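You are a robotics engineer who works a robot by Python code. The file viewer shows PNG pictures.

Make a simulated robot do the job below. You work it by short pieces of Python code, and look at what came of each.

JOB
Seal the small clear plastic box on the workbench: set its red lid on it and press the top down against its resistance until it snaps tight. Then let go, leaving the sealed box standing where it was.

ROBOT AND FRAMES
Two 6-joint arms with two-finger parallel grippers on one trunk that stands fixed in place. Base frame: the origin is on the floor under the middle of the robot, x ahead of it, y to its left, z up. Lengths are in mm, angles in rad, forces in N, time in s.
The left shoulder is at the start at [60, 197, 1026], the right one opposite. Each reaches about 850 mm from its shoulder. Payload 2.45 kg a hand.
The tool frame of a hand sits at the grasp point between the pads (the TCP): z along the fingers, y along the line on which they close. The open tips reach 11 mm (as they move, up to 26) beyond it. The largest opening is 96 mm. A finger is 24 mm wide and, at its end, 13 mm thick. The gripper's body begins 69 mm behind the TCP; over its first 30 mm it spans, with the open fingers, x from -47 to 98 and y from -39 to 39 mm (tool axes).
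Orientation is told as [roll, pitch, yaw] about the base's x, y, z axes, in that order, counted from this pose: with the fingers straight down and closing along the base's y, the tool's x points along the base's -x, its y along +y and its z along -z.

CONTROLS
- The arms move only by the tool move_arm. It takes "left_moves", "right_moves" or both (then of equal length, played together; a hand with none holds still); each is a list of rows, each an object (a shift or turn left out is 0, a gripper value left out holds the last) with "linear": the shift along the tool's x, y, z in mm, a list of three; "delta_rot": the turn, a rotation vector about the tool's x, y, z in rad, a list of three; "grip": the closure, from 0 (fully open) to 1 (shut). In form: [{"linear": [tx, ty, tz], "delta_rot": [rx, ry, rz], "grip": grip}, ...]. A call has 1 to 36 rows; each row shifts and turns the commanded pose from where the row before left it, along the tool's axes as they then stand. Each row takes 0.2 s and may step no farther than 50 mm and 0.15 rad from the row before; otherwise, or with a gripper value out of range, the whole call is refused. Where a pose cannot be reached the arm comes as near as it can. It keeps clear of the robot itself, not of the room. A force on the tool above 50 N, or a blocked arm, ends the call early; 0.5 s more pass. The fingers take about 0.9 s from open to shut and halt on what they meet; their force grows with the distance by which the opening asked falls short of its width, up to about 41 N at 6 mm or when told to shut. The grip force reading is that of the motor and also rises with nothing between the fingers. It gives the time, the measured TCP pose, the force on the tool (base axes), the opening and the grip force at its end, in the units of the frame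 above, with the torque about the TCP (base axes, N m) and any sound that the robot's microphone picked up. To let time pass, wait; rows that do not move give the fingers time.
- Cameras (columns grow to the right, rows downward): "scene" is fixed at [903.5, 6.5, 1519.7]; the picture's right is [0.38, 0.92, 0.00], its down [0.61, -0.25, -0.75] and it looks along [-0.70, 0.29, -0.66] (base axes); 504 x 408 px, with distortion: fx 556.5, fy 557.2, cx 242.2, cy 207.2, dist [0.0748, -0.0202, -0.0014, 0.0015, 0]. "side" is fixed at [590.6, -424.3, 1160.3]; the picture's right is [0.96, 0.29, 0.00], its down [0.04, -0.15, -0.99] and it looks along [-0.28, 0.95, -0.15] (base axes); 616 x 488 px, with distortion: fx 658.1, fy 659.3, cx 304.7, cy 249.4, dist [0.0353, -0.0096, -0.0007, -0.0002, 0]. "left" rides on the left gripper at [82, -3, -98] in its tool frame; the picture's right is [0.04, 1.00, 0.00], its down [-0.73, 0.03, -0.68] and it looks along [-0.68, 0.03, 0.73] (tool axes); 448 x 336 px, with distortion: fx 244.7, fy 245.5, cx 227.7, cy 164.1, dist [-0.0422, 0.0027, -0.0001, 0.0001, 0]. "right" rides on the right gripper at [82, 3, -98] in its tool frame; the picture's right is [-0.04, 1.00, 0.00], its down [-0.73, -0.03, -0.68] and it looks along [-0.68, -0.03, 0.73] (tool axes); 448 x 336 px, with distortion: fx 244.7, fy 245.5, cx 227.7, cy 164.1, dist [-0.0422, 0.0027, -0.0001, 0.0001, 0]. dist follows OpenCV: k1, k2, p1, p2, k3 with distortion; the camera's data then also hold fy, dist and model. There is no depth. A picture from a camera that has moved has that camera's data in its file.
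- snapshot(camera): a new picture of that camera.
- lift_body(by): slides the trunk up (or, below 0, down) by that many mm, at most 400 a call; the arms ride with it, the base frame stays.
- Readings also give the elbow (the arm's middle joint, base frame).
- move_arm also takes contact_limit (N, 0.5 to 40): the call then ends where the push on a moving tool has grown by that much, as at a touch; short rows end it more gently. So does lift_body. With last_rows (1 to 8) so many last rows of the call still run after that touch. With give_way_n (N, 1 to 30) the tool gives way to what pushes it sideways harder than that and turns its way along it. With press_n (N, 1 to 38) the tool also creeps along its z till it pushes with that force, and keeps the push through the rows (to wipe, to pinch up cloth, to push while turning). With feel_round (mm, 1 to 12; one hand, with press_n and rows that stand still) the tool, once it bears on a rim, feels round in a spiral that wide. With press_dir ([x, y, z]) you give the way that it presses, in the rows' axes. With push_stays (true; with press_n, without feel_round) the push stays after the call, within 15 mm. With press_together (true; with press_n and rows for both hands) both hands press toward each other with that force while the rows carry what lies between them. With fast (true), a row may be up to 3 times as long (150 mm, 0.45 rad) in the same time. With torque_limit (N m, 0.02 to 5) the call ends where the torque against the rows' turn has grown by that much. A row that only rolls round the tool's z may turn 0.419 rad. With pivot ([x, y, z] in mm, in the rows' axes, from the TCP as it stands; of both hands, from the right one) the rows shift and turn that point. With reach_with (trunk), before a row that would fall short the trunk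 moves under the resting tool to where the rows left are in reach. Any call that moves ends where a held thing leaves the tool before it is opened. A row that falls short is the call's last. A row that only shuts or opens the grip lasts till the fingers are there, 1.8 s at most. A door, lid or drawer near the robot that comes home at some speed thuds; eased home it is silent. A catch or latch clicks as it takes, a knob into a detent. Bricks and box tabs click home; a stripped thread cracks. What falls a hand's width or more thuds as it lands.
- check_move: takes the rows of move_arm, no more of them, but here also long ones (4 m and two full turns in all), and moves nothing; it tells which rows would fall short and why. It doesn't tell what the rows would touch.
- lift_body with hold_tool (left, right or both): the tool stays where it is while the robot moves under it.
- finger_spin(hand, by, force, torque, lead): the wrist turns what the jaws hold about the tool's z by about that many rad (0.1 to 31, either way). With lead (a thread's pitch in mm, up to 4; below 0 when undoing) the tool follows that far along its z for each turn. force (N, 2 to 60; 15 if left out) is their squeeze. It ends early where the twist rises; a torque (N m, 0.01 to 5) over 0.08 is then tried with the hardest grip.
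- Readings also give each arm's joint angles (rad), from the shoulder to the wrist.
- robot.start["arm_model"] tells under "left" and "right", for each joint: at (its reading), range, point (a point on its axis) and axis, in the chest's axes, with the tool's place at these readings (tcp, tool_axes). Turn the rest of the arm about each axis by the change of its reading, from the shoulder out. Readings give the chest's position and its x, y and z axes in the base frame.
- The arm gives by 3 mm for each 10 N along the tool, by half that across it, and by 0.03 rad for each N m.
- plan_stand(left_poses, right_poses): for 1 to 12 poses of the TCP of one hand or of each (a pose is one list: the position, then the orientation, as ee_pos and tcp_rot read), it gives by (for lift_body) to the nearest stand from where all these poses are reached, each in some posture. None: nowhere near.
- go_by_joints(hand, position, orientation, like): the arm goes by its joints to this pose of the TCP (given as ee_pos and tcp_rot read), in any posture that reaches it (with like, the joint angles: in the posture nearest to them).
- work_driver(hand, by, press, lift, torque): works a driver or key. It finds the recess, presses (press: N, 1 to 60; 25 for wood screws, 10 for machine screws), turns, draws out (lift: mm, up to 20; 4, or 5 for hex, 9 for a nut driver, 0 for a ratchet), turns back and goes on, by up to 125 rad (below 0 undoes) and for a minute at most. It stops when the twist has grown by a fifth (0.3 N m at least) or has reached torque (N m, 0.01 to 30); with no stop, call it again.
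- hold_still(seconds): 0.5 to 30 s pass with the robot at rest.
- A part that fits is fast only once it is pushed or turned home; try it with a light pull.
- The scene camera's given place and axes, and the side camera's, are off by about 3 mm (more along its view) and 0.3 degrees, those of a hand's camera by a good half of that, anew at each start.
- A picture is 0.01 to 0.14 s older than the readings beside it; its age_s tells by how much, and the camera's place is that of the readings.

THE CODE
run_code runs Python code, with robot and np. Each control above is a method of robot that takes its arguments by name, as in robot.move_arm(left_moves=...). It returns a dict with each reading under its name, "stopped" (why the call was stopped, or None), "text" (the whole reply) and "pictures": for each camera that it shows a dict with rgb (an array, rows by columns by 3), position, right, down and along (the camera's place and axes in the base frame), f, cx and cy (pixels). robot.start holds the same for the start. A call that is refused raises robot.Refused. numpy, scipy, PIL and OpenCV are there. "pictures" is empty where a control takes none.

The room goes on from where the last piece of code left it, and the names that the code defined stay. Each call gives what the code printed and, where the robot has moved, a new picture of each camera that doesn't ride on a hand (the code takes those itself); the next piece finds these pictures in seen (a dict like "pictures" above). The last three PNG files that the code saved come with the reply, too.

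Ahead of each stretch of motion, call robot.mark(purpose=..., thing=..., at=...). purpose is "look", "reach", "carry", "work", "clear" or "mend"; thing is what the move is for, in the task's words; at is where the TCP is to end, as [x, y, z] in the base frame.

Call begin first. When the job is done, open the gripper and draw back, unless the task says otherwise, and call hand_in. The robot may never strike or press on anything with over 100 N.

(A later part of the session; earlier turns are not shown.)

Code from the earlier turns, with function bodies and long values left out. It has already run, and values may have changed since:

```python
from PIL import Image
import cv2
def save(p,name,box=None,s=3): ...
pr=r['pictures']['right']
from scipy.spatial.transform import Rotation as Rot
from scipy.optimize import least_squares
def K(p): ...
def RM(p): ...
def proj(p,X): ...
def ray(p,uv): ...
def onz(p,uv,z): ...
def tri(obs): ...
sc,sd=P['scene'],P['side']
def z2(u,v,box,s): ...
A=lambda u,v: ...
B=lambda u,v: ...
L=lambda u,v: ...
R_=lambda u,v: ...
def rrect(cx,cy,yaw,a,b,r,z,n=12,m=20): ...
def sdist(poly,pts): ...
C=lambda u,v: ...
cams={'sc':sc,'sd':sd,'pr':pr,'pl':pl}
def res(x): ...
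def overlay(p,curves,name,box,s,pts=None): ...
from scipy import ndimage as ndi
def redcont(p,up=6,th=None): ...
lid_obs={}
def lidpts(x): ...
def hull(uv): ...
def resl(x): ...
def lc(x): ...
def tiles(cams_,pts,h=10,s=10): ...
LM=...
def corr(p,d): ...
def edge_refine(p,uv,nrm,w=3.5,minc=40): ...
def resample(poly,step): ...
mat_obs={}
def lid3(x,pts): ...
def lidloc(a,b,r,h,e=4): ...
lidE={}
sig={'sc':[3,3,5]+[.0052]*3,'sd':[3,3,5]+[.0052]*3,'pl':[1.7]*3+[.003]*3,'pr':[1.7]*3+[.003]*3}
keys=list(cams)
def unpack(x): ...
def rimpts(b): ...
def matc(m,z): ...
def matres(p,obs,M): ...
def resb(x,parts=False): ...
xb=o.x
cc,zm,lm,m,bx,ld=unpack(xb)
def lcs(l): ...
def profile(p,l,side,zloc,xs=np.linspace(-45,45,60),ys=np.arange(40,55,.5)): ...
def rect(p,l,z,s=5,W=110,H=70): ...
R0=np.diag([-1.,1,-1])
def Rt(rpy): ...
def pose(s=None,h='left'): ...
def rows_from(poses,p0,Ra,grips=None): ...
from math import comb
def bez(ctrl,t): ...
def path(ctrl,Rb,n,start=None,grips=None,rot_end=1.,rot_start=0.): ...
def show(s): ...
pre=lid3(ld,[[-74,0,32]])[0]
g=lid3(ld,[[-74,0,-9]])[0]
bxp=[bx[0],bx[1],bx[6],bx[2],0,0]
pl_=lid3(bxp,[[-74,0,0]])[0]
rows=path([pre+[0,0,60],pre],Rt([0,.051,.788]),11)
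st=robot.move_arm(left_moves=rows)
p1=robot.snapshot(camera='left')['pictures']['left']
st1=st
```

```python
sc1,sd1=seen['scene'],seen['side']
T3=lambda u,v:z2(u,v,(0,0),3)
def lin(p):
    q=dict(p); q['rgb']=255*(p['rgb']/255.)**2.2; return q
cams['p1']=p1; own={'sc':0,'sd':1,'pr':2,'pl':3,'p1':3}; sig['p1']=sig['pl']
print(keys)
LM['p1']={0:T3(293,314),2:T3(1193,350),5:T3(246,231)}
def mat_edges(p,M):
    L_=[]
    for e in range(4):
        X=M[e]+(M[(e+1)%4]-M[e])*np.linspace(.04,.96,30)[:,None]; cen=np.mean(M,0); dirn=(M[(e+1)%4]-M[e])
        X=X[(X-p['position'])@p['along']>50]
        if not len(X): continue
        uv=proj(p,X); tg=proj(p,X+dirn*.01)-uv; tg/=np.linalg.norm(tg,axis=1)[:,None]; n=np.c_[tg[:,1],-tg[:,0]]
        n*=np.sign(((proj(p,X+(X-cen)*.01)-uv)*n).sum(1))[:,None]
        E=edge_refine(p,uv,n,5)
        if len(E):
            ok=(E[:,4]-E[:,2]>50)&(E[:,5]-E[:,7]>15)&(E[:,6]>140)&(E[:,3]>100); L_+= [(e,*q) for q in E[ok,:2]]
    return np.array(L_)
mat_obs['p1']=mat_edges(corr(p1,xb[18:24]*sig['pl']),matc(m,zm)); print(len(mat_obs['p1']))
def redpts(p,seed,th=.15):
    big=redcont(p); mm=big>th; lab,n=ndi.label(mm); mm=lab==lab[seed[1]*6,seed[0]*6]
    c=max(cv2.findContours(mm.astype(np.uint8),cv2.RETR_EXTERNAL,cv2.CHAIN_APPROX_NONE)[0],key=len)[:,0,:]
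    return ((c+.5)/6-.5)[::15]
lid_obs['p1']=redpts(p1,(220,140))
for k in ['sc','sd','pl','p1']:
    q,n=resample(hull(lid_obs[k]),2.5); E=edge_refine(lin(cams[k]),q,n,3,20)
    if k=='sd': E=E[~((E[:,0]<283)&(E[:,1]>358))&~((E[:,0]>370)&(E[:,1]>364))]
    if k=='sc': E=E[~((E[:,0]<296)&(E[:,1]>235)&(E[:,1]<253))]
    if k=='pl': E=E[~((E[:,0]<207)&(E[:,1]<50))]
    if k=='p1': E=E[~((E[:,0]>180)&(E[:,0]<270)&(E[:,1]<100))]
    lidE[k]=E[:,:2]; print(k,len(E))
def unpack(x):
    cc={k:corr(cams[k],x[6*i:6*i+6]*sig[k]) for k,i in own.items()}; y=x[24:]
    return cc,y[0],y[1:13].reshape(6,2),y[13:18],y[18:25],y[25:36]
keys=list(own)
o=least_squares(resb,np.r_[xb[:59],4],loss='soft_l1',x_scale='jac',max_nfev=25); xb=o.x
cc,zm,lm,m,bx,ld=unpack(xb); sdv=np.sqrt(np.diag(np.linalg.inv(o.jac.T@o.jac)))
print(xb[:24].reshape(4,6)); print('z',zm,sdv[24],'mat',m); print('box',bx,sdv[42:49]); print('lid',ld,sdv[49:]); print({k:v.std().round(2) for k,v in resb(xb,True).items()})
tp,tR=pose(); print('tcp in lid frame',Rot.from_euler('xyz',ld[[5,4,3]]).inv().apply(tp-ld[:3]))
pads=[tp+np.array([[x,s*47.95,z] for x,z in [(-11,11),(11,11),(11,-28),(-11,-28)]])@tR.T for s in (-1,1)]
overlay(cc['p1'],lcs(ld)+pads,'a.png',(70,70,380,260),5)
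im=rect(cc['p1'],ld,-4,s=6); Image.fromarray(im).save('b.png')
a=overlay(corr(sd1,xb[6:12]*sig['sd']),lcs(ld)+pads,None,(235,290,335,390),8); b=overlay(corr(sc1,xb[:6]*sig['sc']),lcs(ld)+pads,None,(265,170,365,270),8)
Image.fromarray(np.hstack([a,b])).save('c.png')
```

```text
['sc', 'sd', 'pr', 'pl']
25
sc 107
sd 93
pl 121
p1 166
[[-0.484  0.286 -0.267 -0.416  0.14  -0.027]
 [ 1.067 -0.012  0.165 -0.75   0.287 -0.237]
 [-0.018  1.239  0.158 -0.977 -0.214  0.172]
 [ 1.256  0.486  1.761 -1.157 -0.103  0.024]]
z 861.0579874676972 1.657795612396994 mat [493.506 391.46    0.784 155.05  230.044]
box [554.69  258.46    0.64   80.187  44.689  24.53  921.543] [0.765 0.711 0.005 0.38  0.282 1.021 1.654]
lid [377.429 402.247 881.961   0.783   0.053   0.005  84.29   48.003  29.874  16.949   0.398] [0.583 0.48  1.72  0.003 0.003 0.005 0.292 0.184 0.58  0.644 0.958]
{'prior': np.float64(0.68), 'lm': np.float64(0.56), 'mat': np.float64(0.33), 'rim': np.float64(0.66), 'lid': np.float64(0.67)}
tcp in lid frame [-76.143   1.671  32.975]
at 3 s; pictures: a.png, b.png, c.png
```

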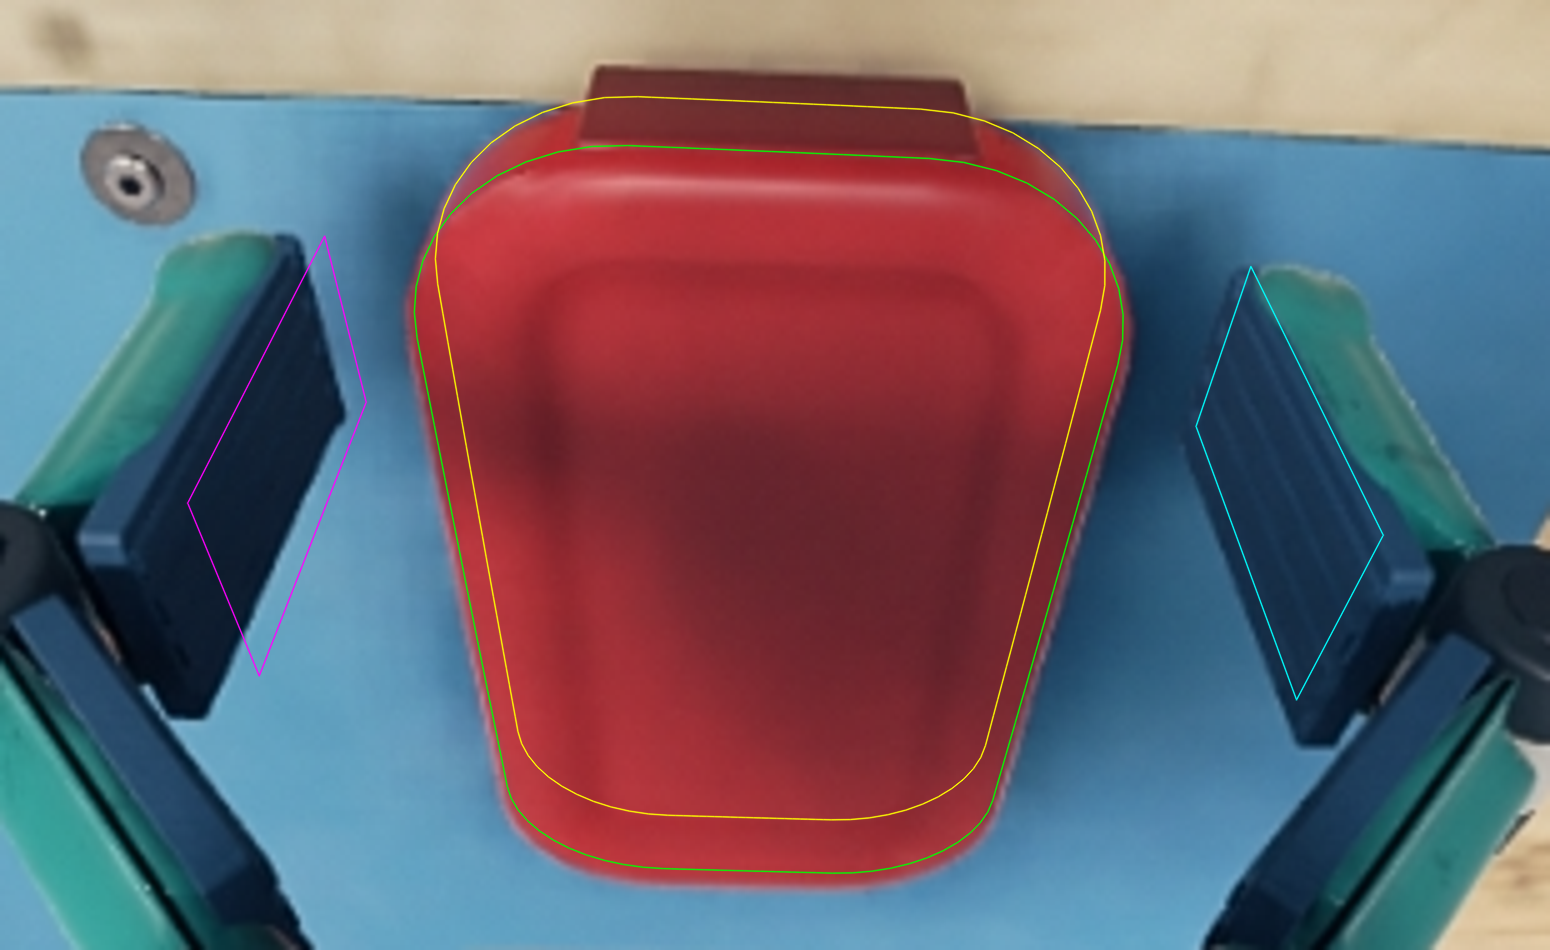

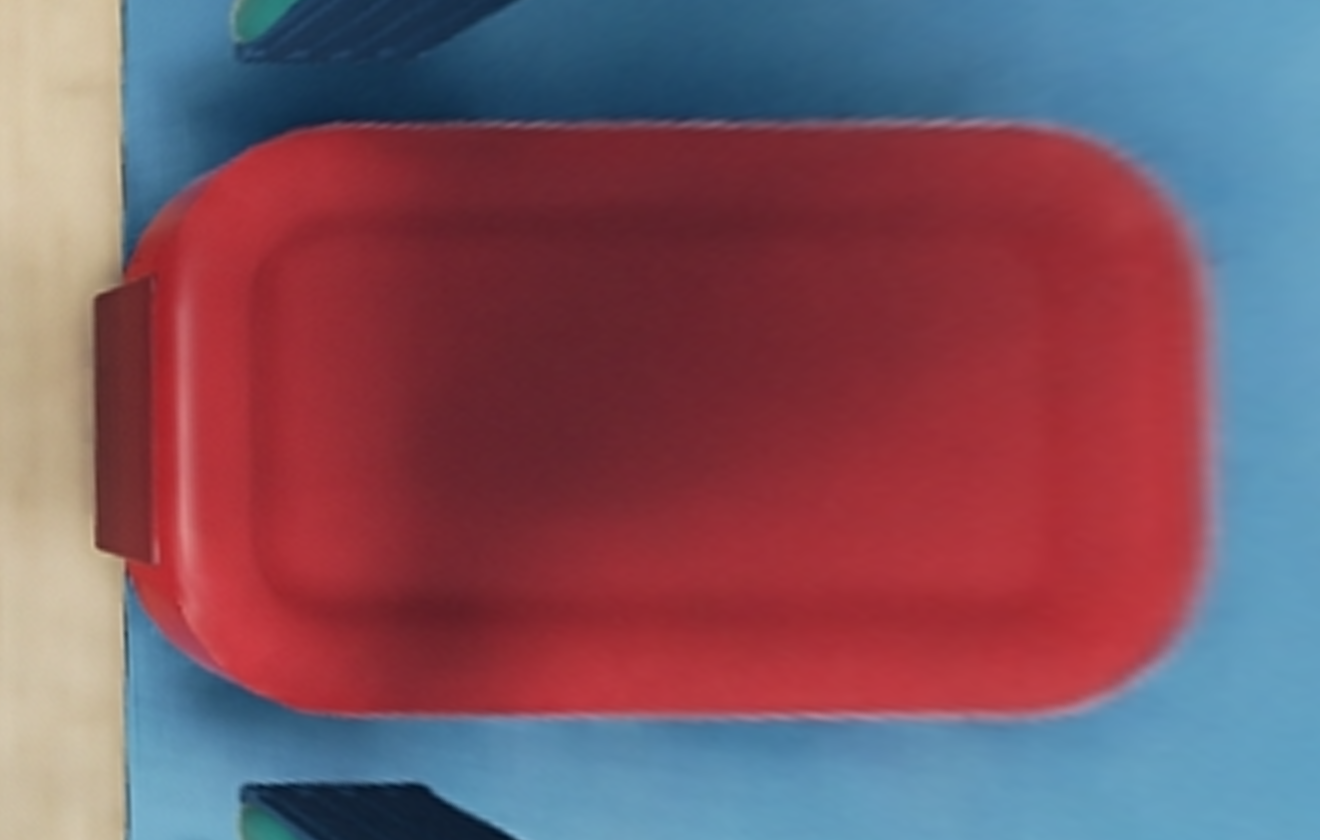

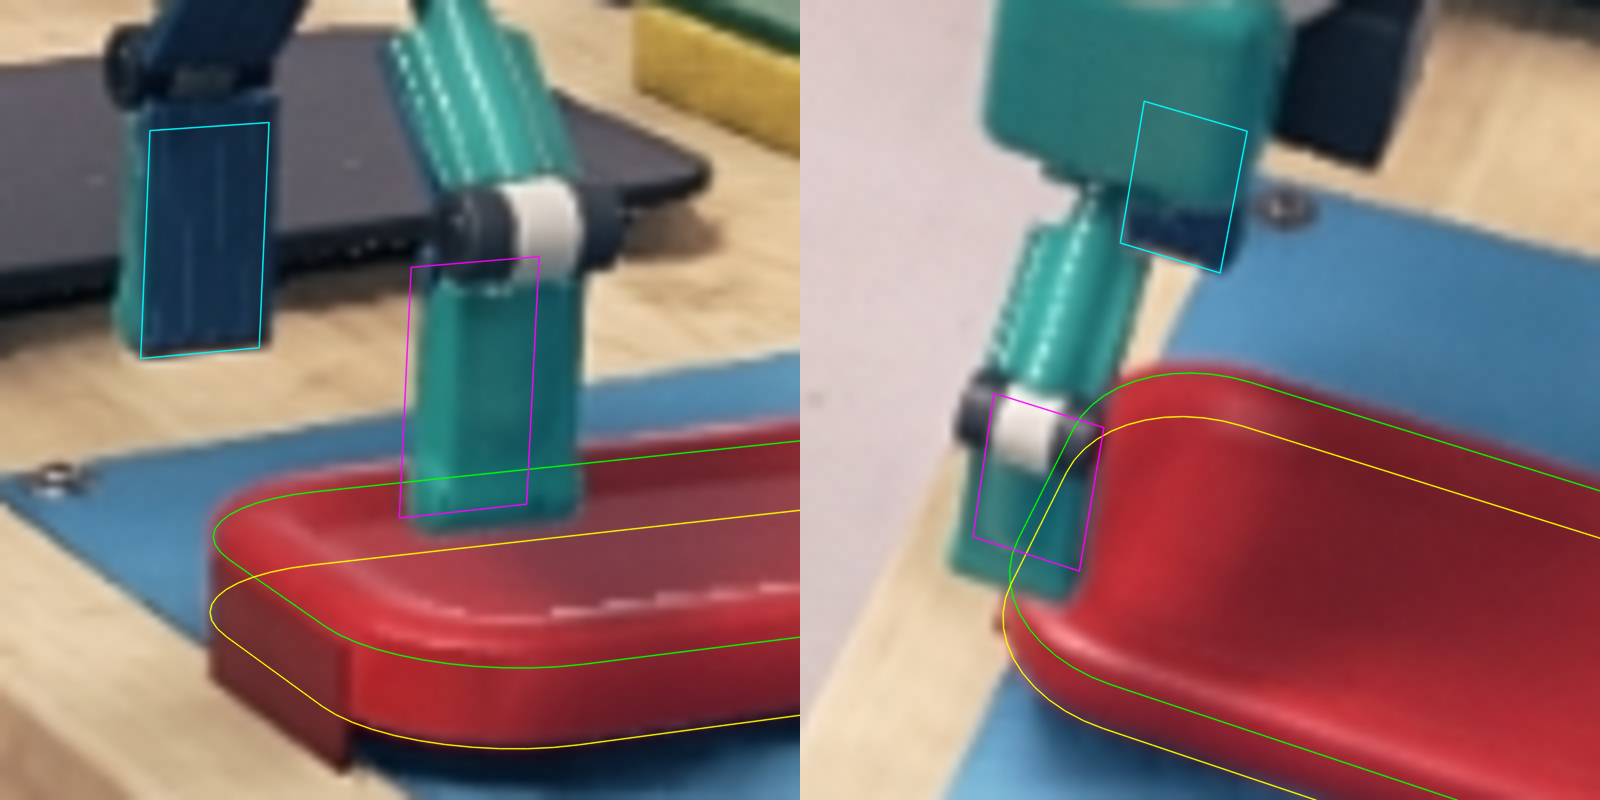

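```python
def zoom(p,box,s,g=1.):
    im=np.array(Image.fromarray(p['rgb']).crop(box).resize(((box[2]-box[0])*s,(box[3]-box[1])*s),Image.BICUBIC)); return (255*(im/255.)**g).astype(np.uint8)
Image.fromarray(np.hstack([zoom(p1,(30,105,150,225),7,.6),zoom(p1,(295,110,415,230),7,.6)])).save('a.png')
Image.fromarray(np.hstack([zoom(pr,(40,110,160,230),7,.6),zoom(pr,(300,105,420,225),7,.6)])).save('b.png')
Image.fromarray(np.hstack([zoom(sd1,(240,280,320,360),10,.6),zoom(sd,(260,150,340,230),10,.6)])).save('c.png')
```

```text
at 3 s; pictures: a.png, b.png, c.png
```

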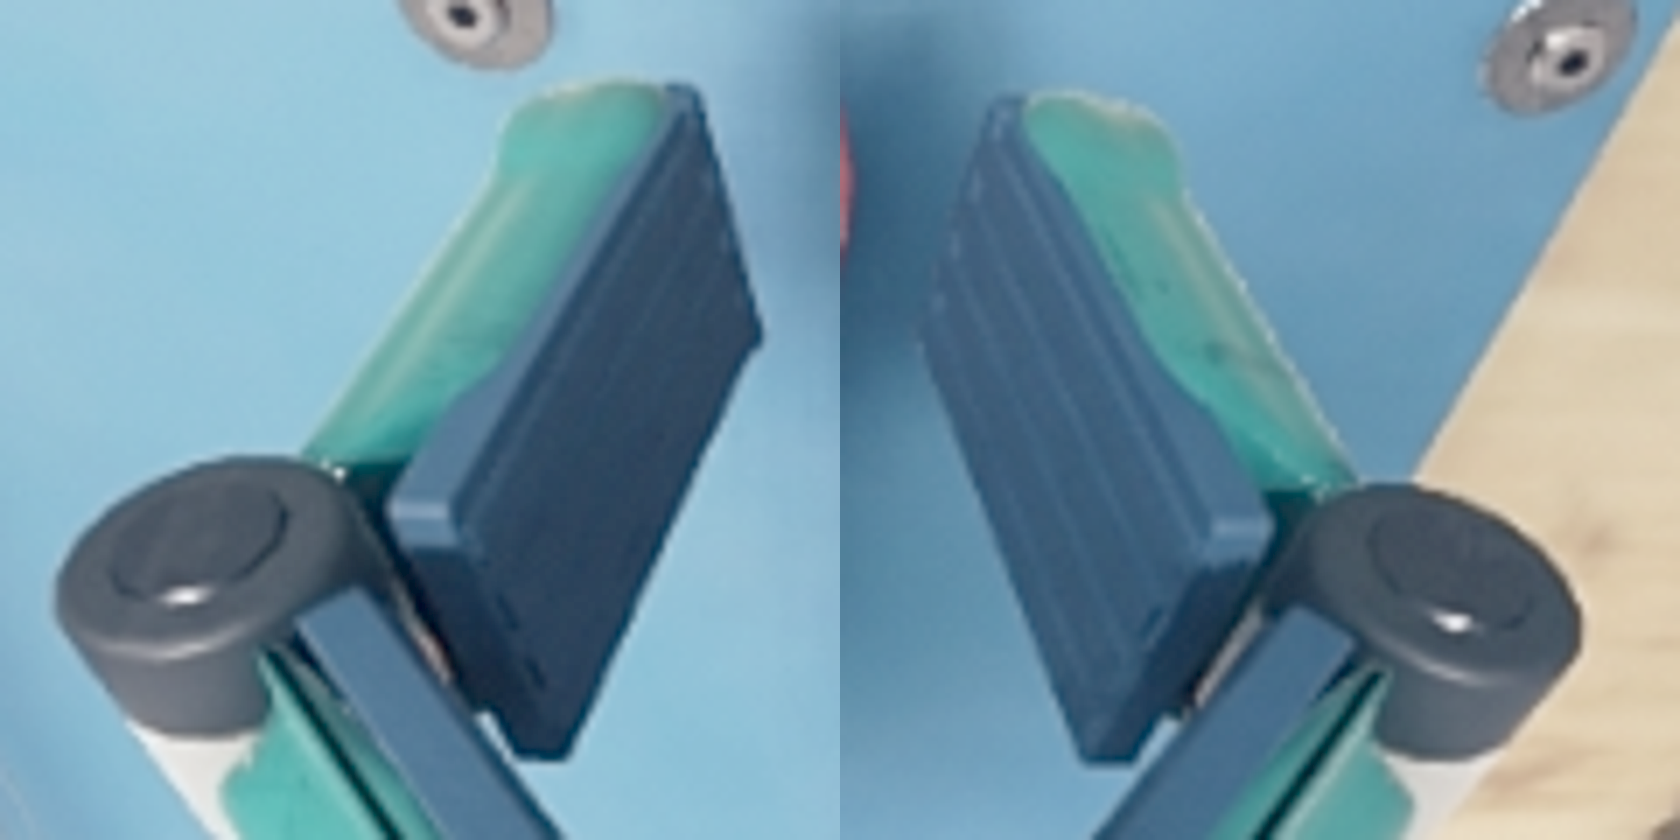

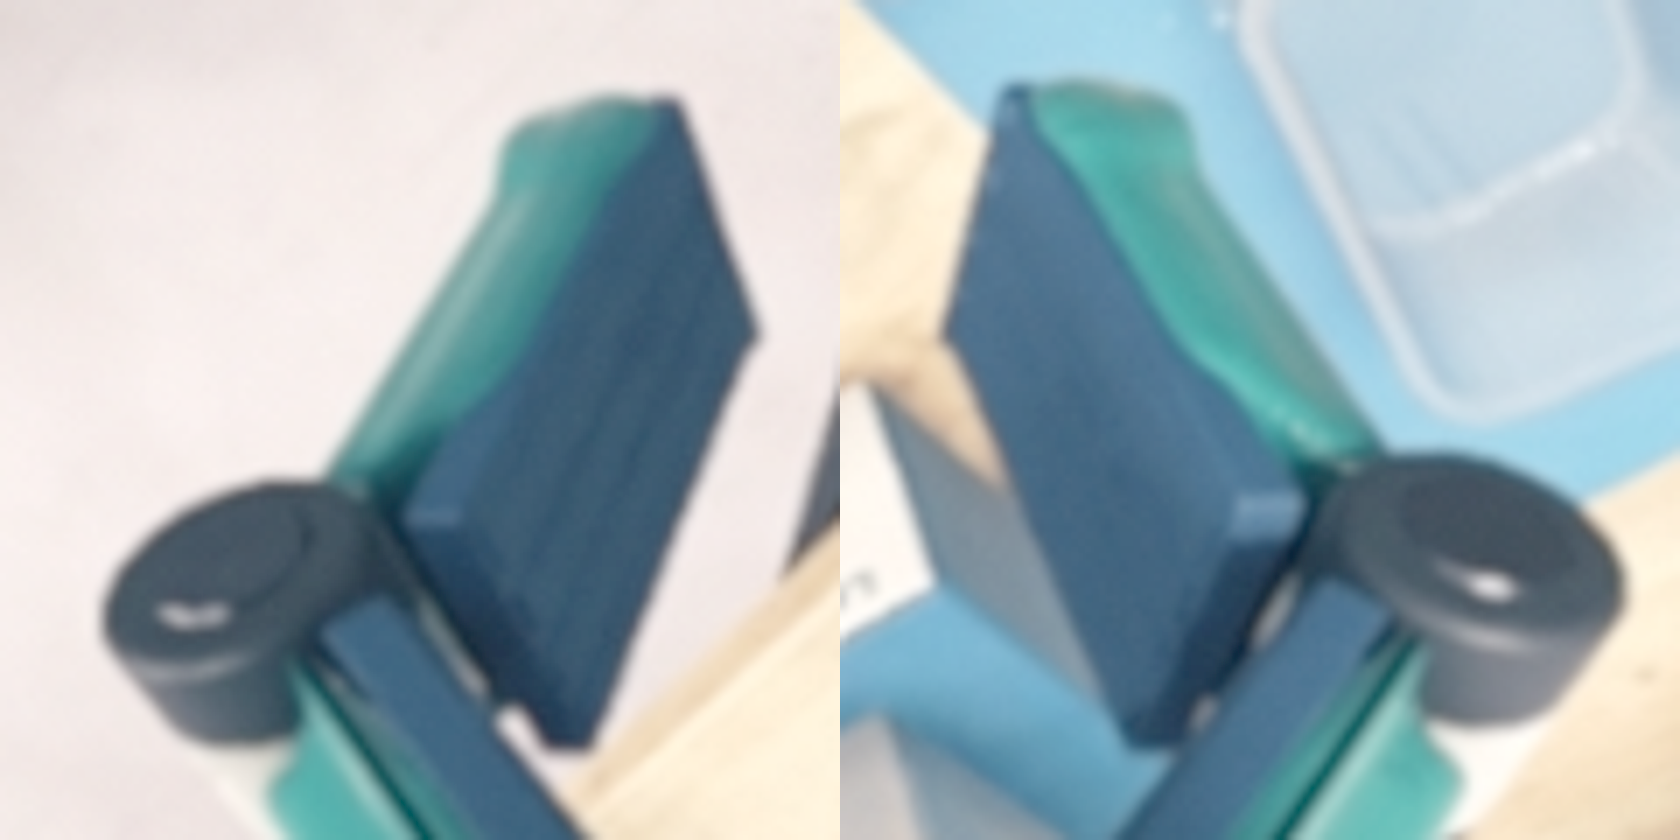

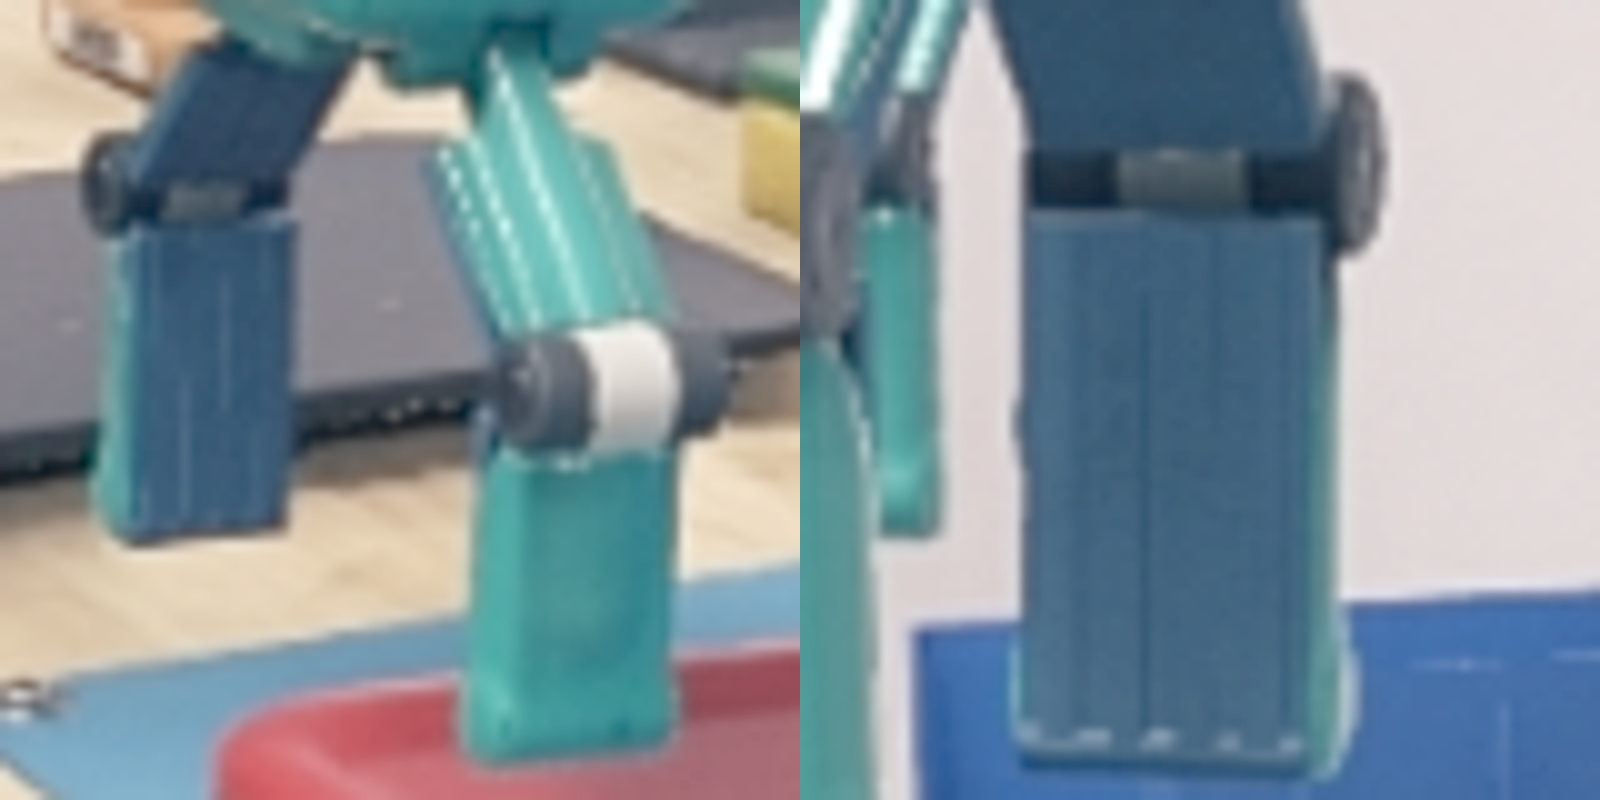

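```python
def Z(o,s,L_): return np.array([z2(u,v,o,s) for u,v in L_])
padobs=[('p1',pose(st1),-1,Z((30,105),7,[(696,90),(765,336),(568,760),(455,522)])),
('p1',pose(st1),1,Z((295,110),7,[(152,102),(80,340),(245,765),(372,540)])),
('pr',pose(robot.start,'right'),-1,Z((40,110),7,[(680,98),(761,336),(590,750),(463,522)])),
('pr',pose(robot.start,'right'),1,Z((300,105),7,[(163,86),(103,333),(285,746),(392,512)])),
('sd',pose(st1),1,Z((240,280),10,[(130,540),(287,528),(298,220),(141,230)])),
('sd',pose(robot.start,'right'),1,Z((260,150),10,[(224,760),(508,768),(520,226),(231,221)]))]
def padpts(ps,s,q):
    w,g1,g2,z1,z2_=q; return ps[0]+np.array([[w,s*g1,z1],[-w,s*g1,z1],[-w,s*g2,z2_],[w,s*g2,z2_]])@ps[1].T
def resc(x,parts=False):
    r=resb(x[:60],True); cc=unpack(x)[0]
    r['pad']=np.concatenate([(proj(cc[k],padpts(ps,s,x[60:65]))-uv).ravel() for k,ps,s,uv in padobs])/.5
    r['e']=np.array([(x[59]-3.5)/.5])
    return r if parts else np.concatenate(list(r.values()))
o=least_squares(resc,np.r_[xb[:60],12,48,48,10,-33],loss='soft_l1',x_scale='jac',max_nfev=25); xb=o.x
cc,zm,lm,m,bx,ld=unpack(xb); sdv=np.sqrt(np.diag(np.linalg.inv(o.jac.T@o.jac)))
print(xb[:24].reshape(4,6)); print('z',zm,sdv[24],'mat',m); print('box',bx,sdv[42:49]); print('lid',ld,sdv[49:60]); print('pad',xb[60:],sdv[60:]); print({k:v.std().round(2) for k,v in resc(xb,True).items()})
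print(resc(xb,True)['pad'].reshape(6,8)*.5)
tp,tR=pose(); print('tcp in lid frame',Rot.from_euler('xyz',ld[[5,4,3]]).inv().apply(tp-ld[:3]))
# outline of the lid in its own frame from the close view
Rl=Rot.from_euler('xyz',ld[[5,4,3]]).as_matrix()
def onplane(p,uv,l,z):
    Rl=Rot.from_euler('xyz',[l[5],l[4],l[3]]).as_matrix(); o_=Rl.T@(p['position']-np.array(l[:3])); d=ray(p,uv)@Rl; t=(z-o_[2])/d[:,2]; return o_+d*t[:,None]
Q=onplane(cc['p1'],lidE['p1'],ld,-2.5); print(Q[np.abs(Q[:,1])>42][::2,:2].round(1).tolist())
```

```text
[[-1.437 -0.14   0.1   -0.231  0.673  0.421]
 [-0.649 -0.231  0.374 -0.677  1.043 -0.239]
 [-0.468  0.143 -0.06  -1.074  0.56   0.522]
 [ 3.101  0.665  0.728 -0.353 -2.612  0.245]]
z 862.1382217390129 1.2565533580756931 mat [491.56  391.023   0.781 154.889 229.946]
box [552.336 257.766   0.639  80.111  44.564  24.395 922.496] [0.475 0.605 0.005 0.365 0.263 1.032 1.289]
lid [375.601 402.615 883.537   0.778   0.053  -0.     84.329  48.271  30.214  17.717   1.824] [0.259 0.306 1.317 0.002 0.003 0.005 0.279 0.182 0.583 0.616 0.868]
pad [ 11.398  48.595  49.666   9.05  -33.344] [0.124 0.223 0.233 1.244 1.212]
{'prior': np.float64(1.01), 'lm': np.float64(0.59), 'mat': np.float64(0.38), 'rim': np.float64(0.68), 'lid': np.float64(0.69), 'pad': np.float64(1.08), 'e': np.float64(0.0)}
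[[ 0.309  1.534 -0.237  0.36   0.413  0.629 -0.549 -0.503]
 [ 0.662  0.509  0.12  -0.536 -0.047  0.054  0.085 -1.477]
 [-0.01   0.658 -0.437 -0.748  0.464  0.454  0.022 -0.295]
 [-0.409  0.836 -0.464 -0.615 -0.132  0.423  0.519 -1.209]
 [ 0.299  0.137 -0.065 -0.062 -0.15  -0.084  0.149 -0.071]
 [ 0.279  0.252 -0.319  0.497 -1.002 -0.303 -0.23  -0.178]]
tcp in lid frame [-75.037  -0.442  31.434]
[[-72.1, 43.0], [-68.7, 45.0], [-65.0, 46.4], [-61.2, 47.7], [-57.2, 48.4], [-53.0, 48.7], [-48.7, 48.7], [-44.2, 48.8], [-39.7, 48.7], [-34.9, 48.8], [-29.9, 49.0], [-24.8, 48.8], [-19.5, 48.8], [-14.0, 48.8], [-8.3, 48.8], [-2.2, 48.9], [3.9, 48.8], [10.4, 48.8], [17.2, 48.7], [24.3, 48.8], [31.7, 48.7], [39.4, 48.7], [47.6, 48.7], [56.1, 48.5], [64.4, 47.3], [71.4, 44.6], [73.6, -43.3], [67.3, -46.5], [59.6, -48.3], [51.0, -48.7], [42.8, -48.7], [34.9, -48.7], [27.4, -48.7], [20.2, -48.6], [13.4, -48.7], [6.8, -48.7], [0.5, -48.7], [-5.5, -48.7], [-11.4, -48.6], [-16.9, -48.6], [-22.3, -48.7], [-27.4, -48.8], [-32.4, -48.7], [-37.2, -48.7], [-41.8, -48.7], [-46.3, -48.6], [-50.6, -48.6], [-54.8, -48.5], [-58.9, -48.0], [-62.8, -47.2], [-66.5, -45.6], [-70.1, -44.1], [-73.4, -42.2]]
at 3 s; pictures: none, as the robot has not moved
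```

```python
Rg=Rt([0,.053,.780])
way=lid3(ld,[[-76.5,-.2,24],[-78,0,14],[-78.5,0,7],[-78.5,0,2],[-78,0,-2.5],[-76,0,-5],[-72,0,-5.5],[-68,0,-5.5],[-65,0,-5.5]])
robot.mark(purpose='reach',thing='red lid',at=[float(v) for v in way[-1]])
st=robot.move_arm(left_moves=rows_from([(w,Rg) for w in way],*pose()),contact_limit=4); show(st); print(way[-1])
p2=robot.snapshot(camera='left')['pictures']['left']; st2=st
CL=lambda p:corr(p,xb[18:24]*sig['pl']); CSD=lambda p:corr(p,xb[6:12]*sig['sd']); CSC=lambda p:corr(p,xb[:6]*sig['sc']); CR=lambda p:corr(p,xb[12:18]*sig['pr'])
overlay(CL(p2),lcs(ld),'a.png',(70,50,380,270),5);
```

```text
time: 6.0
left_ee_pos: [328.8, 356.7, 881.8]
left_tcp_rot: [-0.007, 0.051, 0.778]
left_contact_force: [0.0, -0.3, -0.6]
left_torque: [0.03, -0.01, 0.02]
left_gripper_width: 95.9
left_grasp_force: 0.1
left_joint angles: [0.44, 0.166, 0.0, 2.257, -0.485, 0.67, 0.719]
left_elbow: [140.1, 344.4, 1318.2]
left joints allow a turn about the tool's z of: [3.665, -2.269]
[329.147 356.866 881.487]
at 6 s; pictures: scene, side, a.png
```

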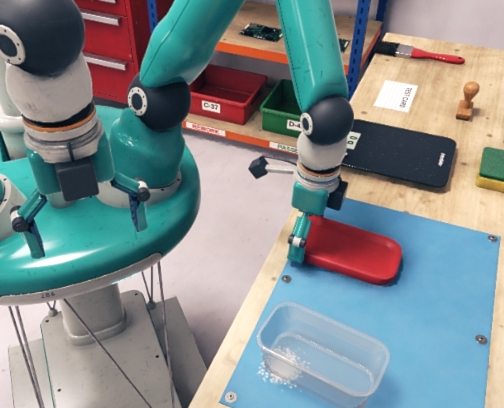

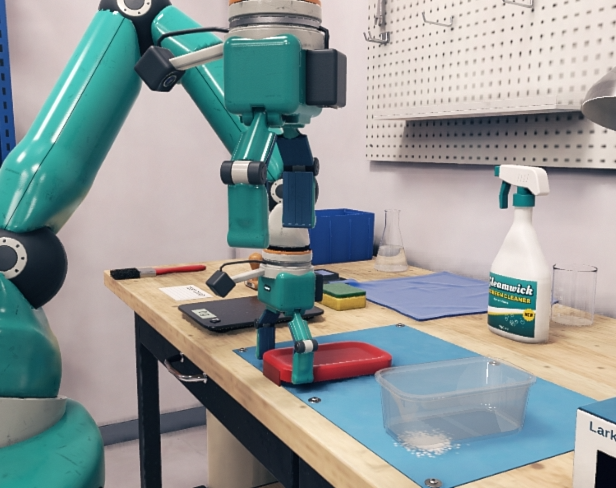

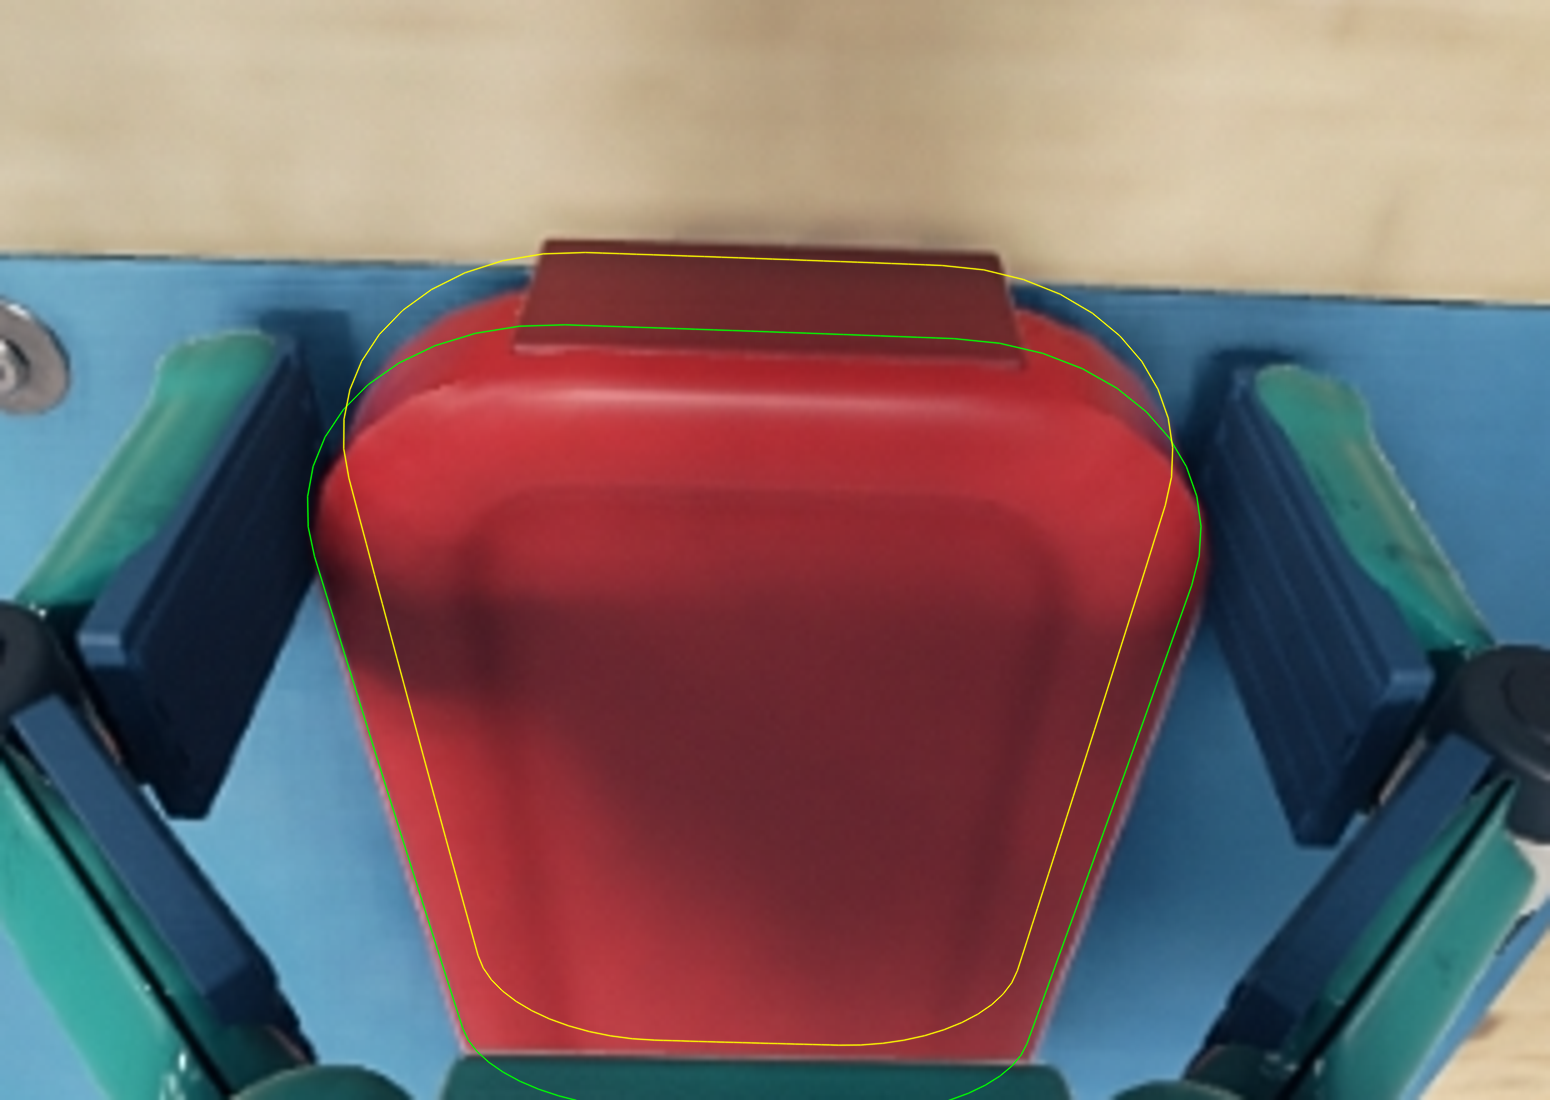

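```python
robot.mark(purpose='reach',thing='red lid',at=[float(v) for v in st['left_ee_pos']])
st=robot.move_arm(left_moves=[{'grip':0.09},{}]); show(st)
p3=robot.snapshot(camera='left')['pictures']['left']; st3=st
overlay(CL(p3),lcs(ld),'a.png',(70,50,380,270),5);
```

```text
time: 6.9
left_ee_pos: [325.8, 354.7, 884.4]
left_tcp_rot: [-0.004, 0.056, 0.778]
left_contact_force: [-3.2, -3.1, 0.7]
left_mean force: [-2.2, -2.18, 1.04]
left_torque: [0.01, 0.04, 0.01]
left_gripper_width: 88.2
left_grasp_force: 4.5
left_joint angles: [0.44, 0.164, 0.0, 2.26, -0.483, 0.675, 0.717]
left_elbow: [140.7, 346.0, 1314.5]
left joints allow a turn about the tool's z of: [3.665, -2.269]
at 7 s; pictures: scene, side, a.png
```

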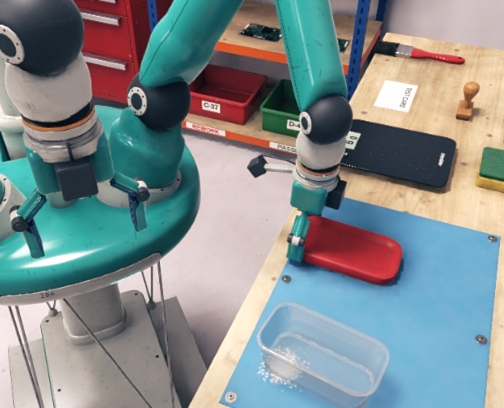

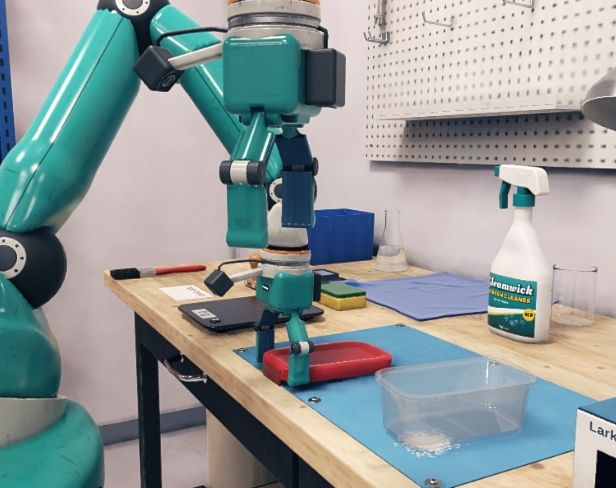

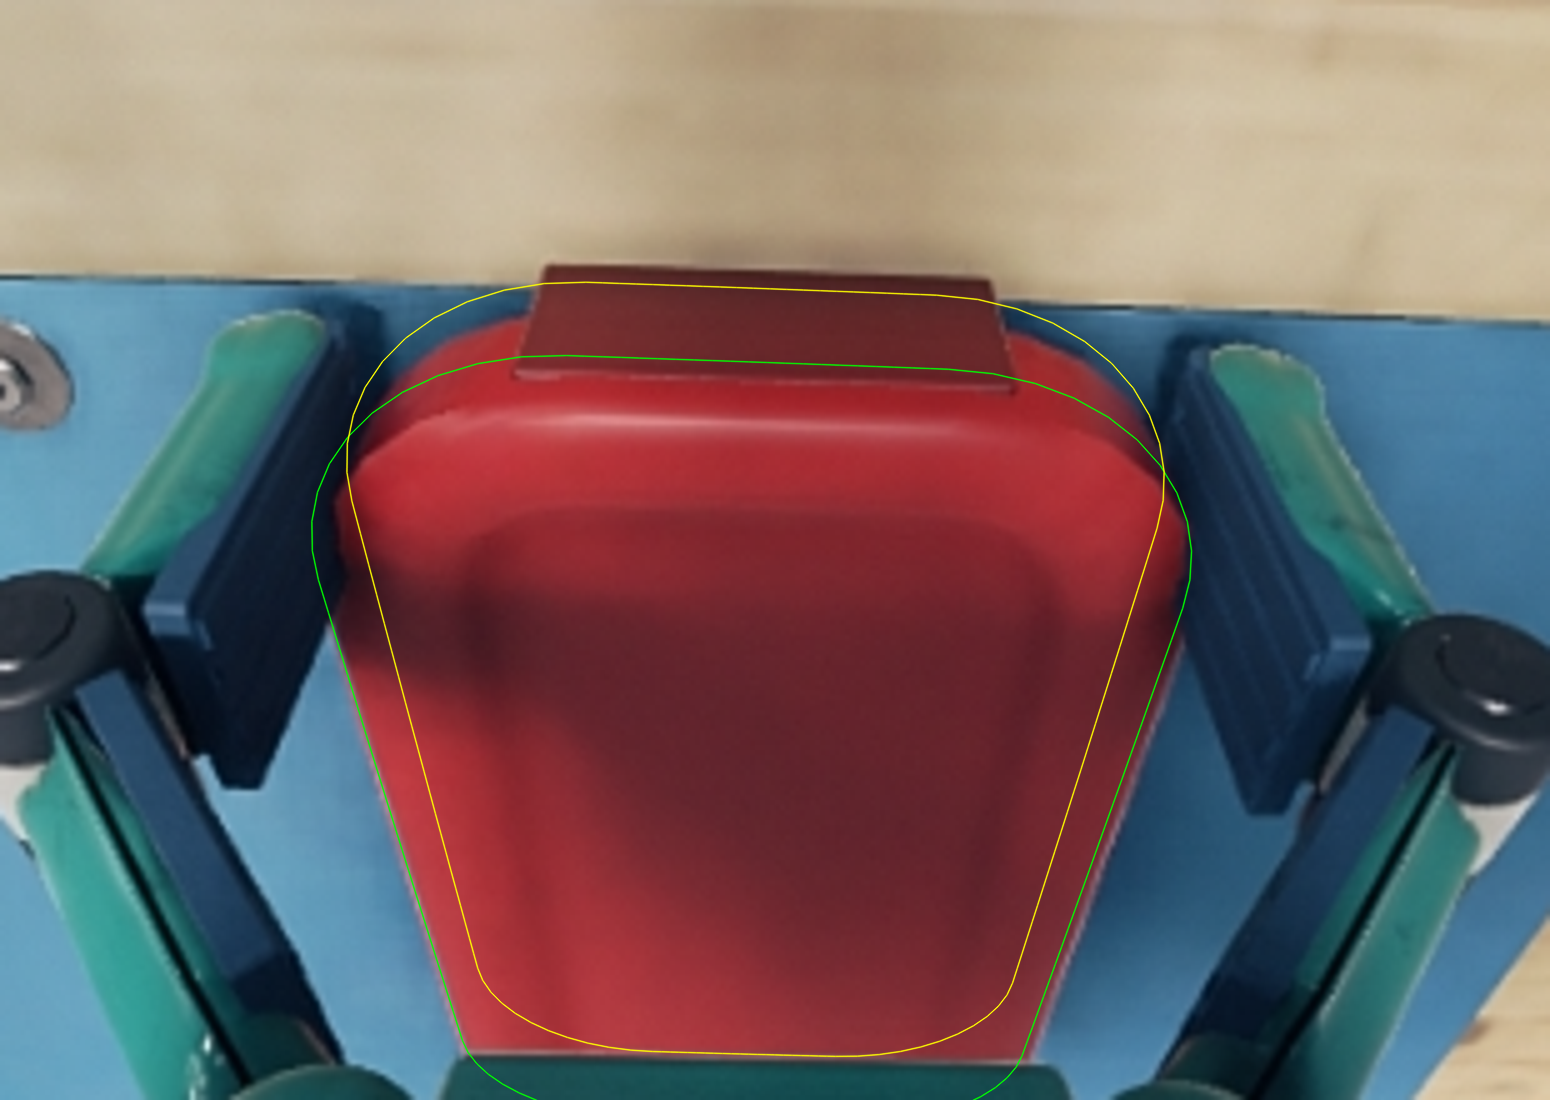

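```python
print(st2['chest position'],st3['chest position'],st1['chest position'])
r=robot.snapshot(camera='left'); print(r['text']); p4=r['pictures']['left']
sd3=robot.snapshot(camera='side')['pictures']['side']; sc3=robot.snapshot(camera='scene')['pictures']['scene']
Image.fromarray(np.vstack([np.hstack([zoom(p,(100,95,190,195),6,.6),zoom(p,(255,95,345,195),6,.6)]) for p in (p2,p4)])).save('a.png')
Image.fromarray(np.vstack([zoom(sd,(245,325,405,400),8,.7),zoom(sd3,(245,325,405,400),8,.7)])).save('b.png')
Image.fromarray(np.vstack([zoom(sc,(275,205,415,295),7,.7),zoom(sc3,(275,205,415,295),7,.7)])).save('c.png')
```

```text
[0.7, -0.3, 1024.6] [0.2, -0.7, 1024.6] [0.6, -0.4, 1024.6]
taken
at 7 s; pictures: a.png, b.png, c.png
```

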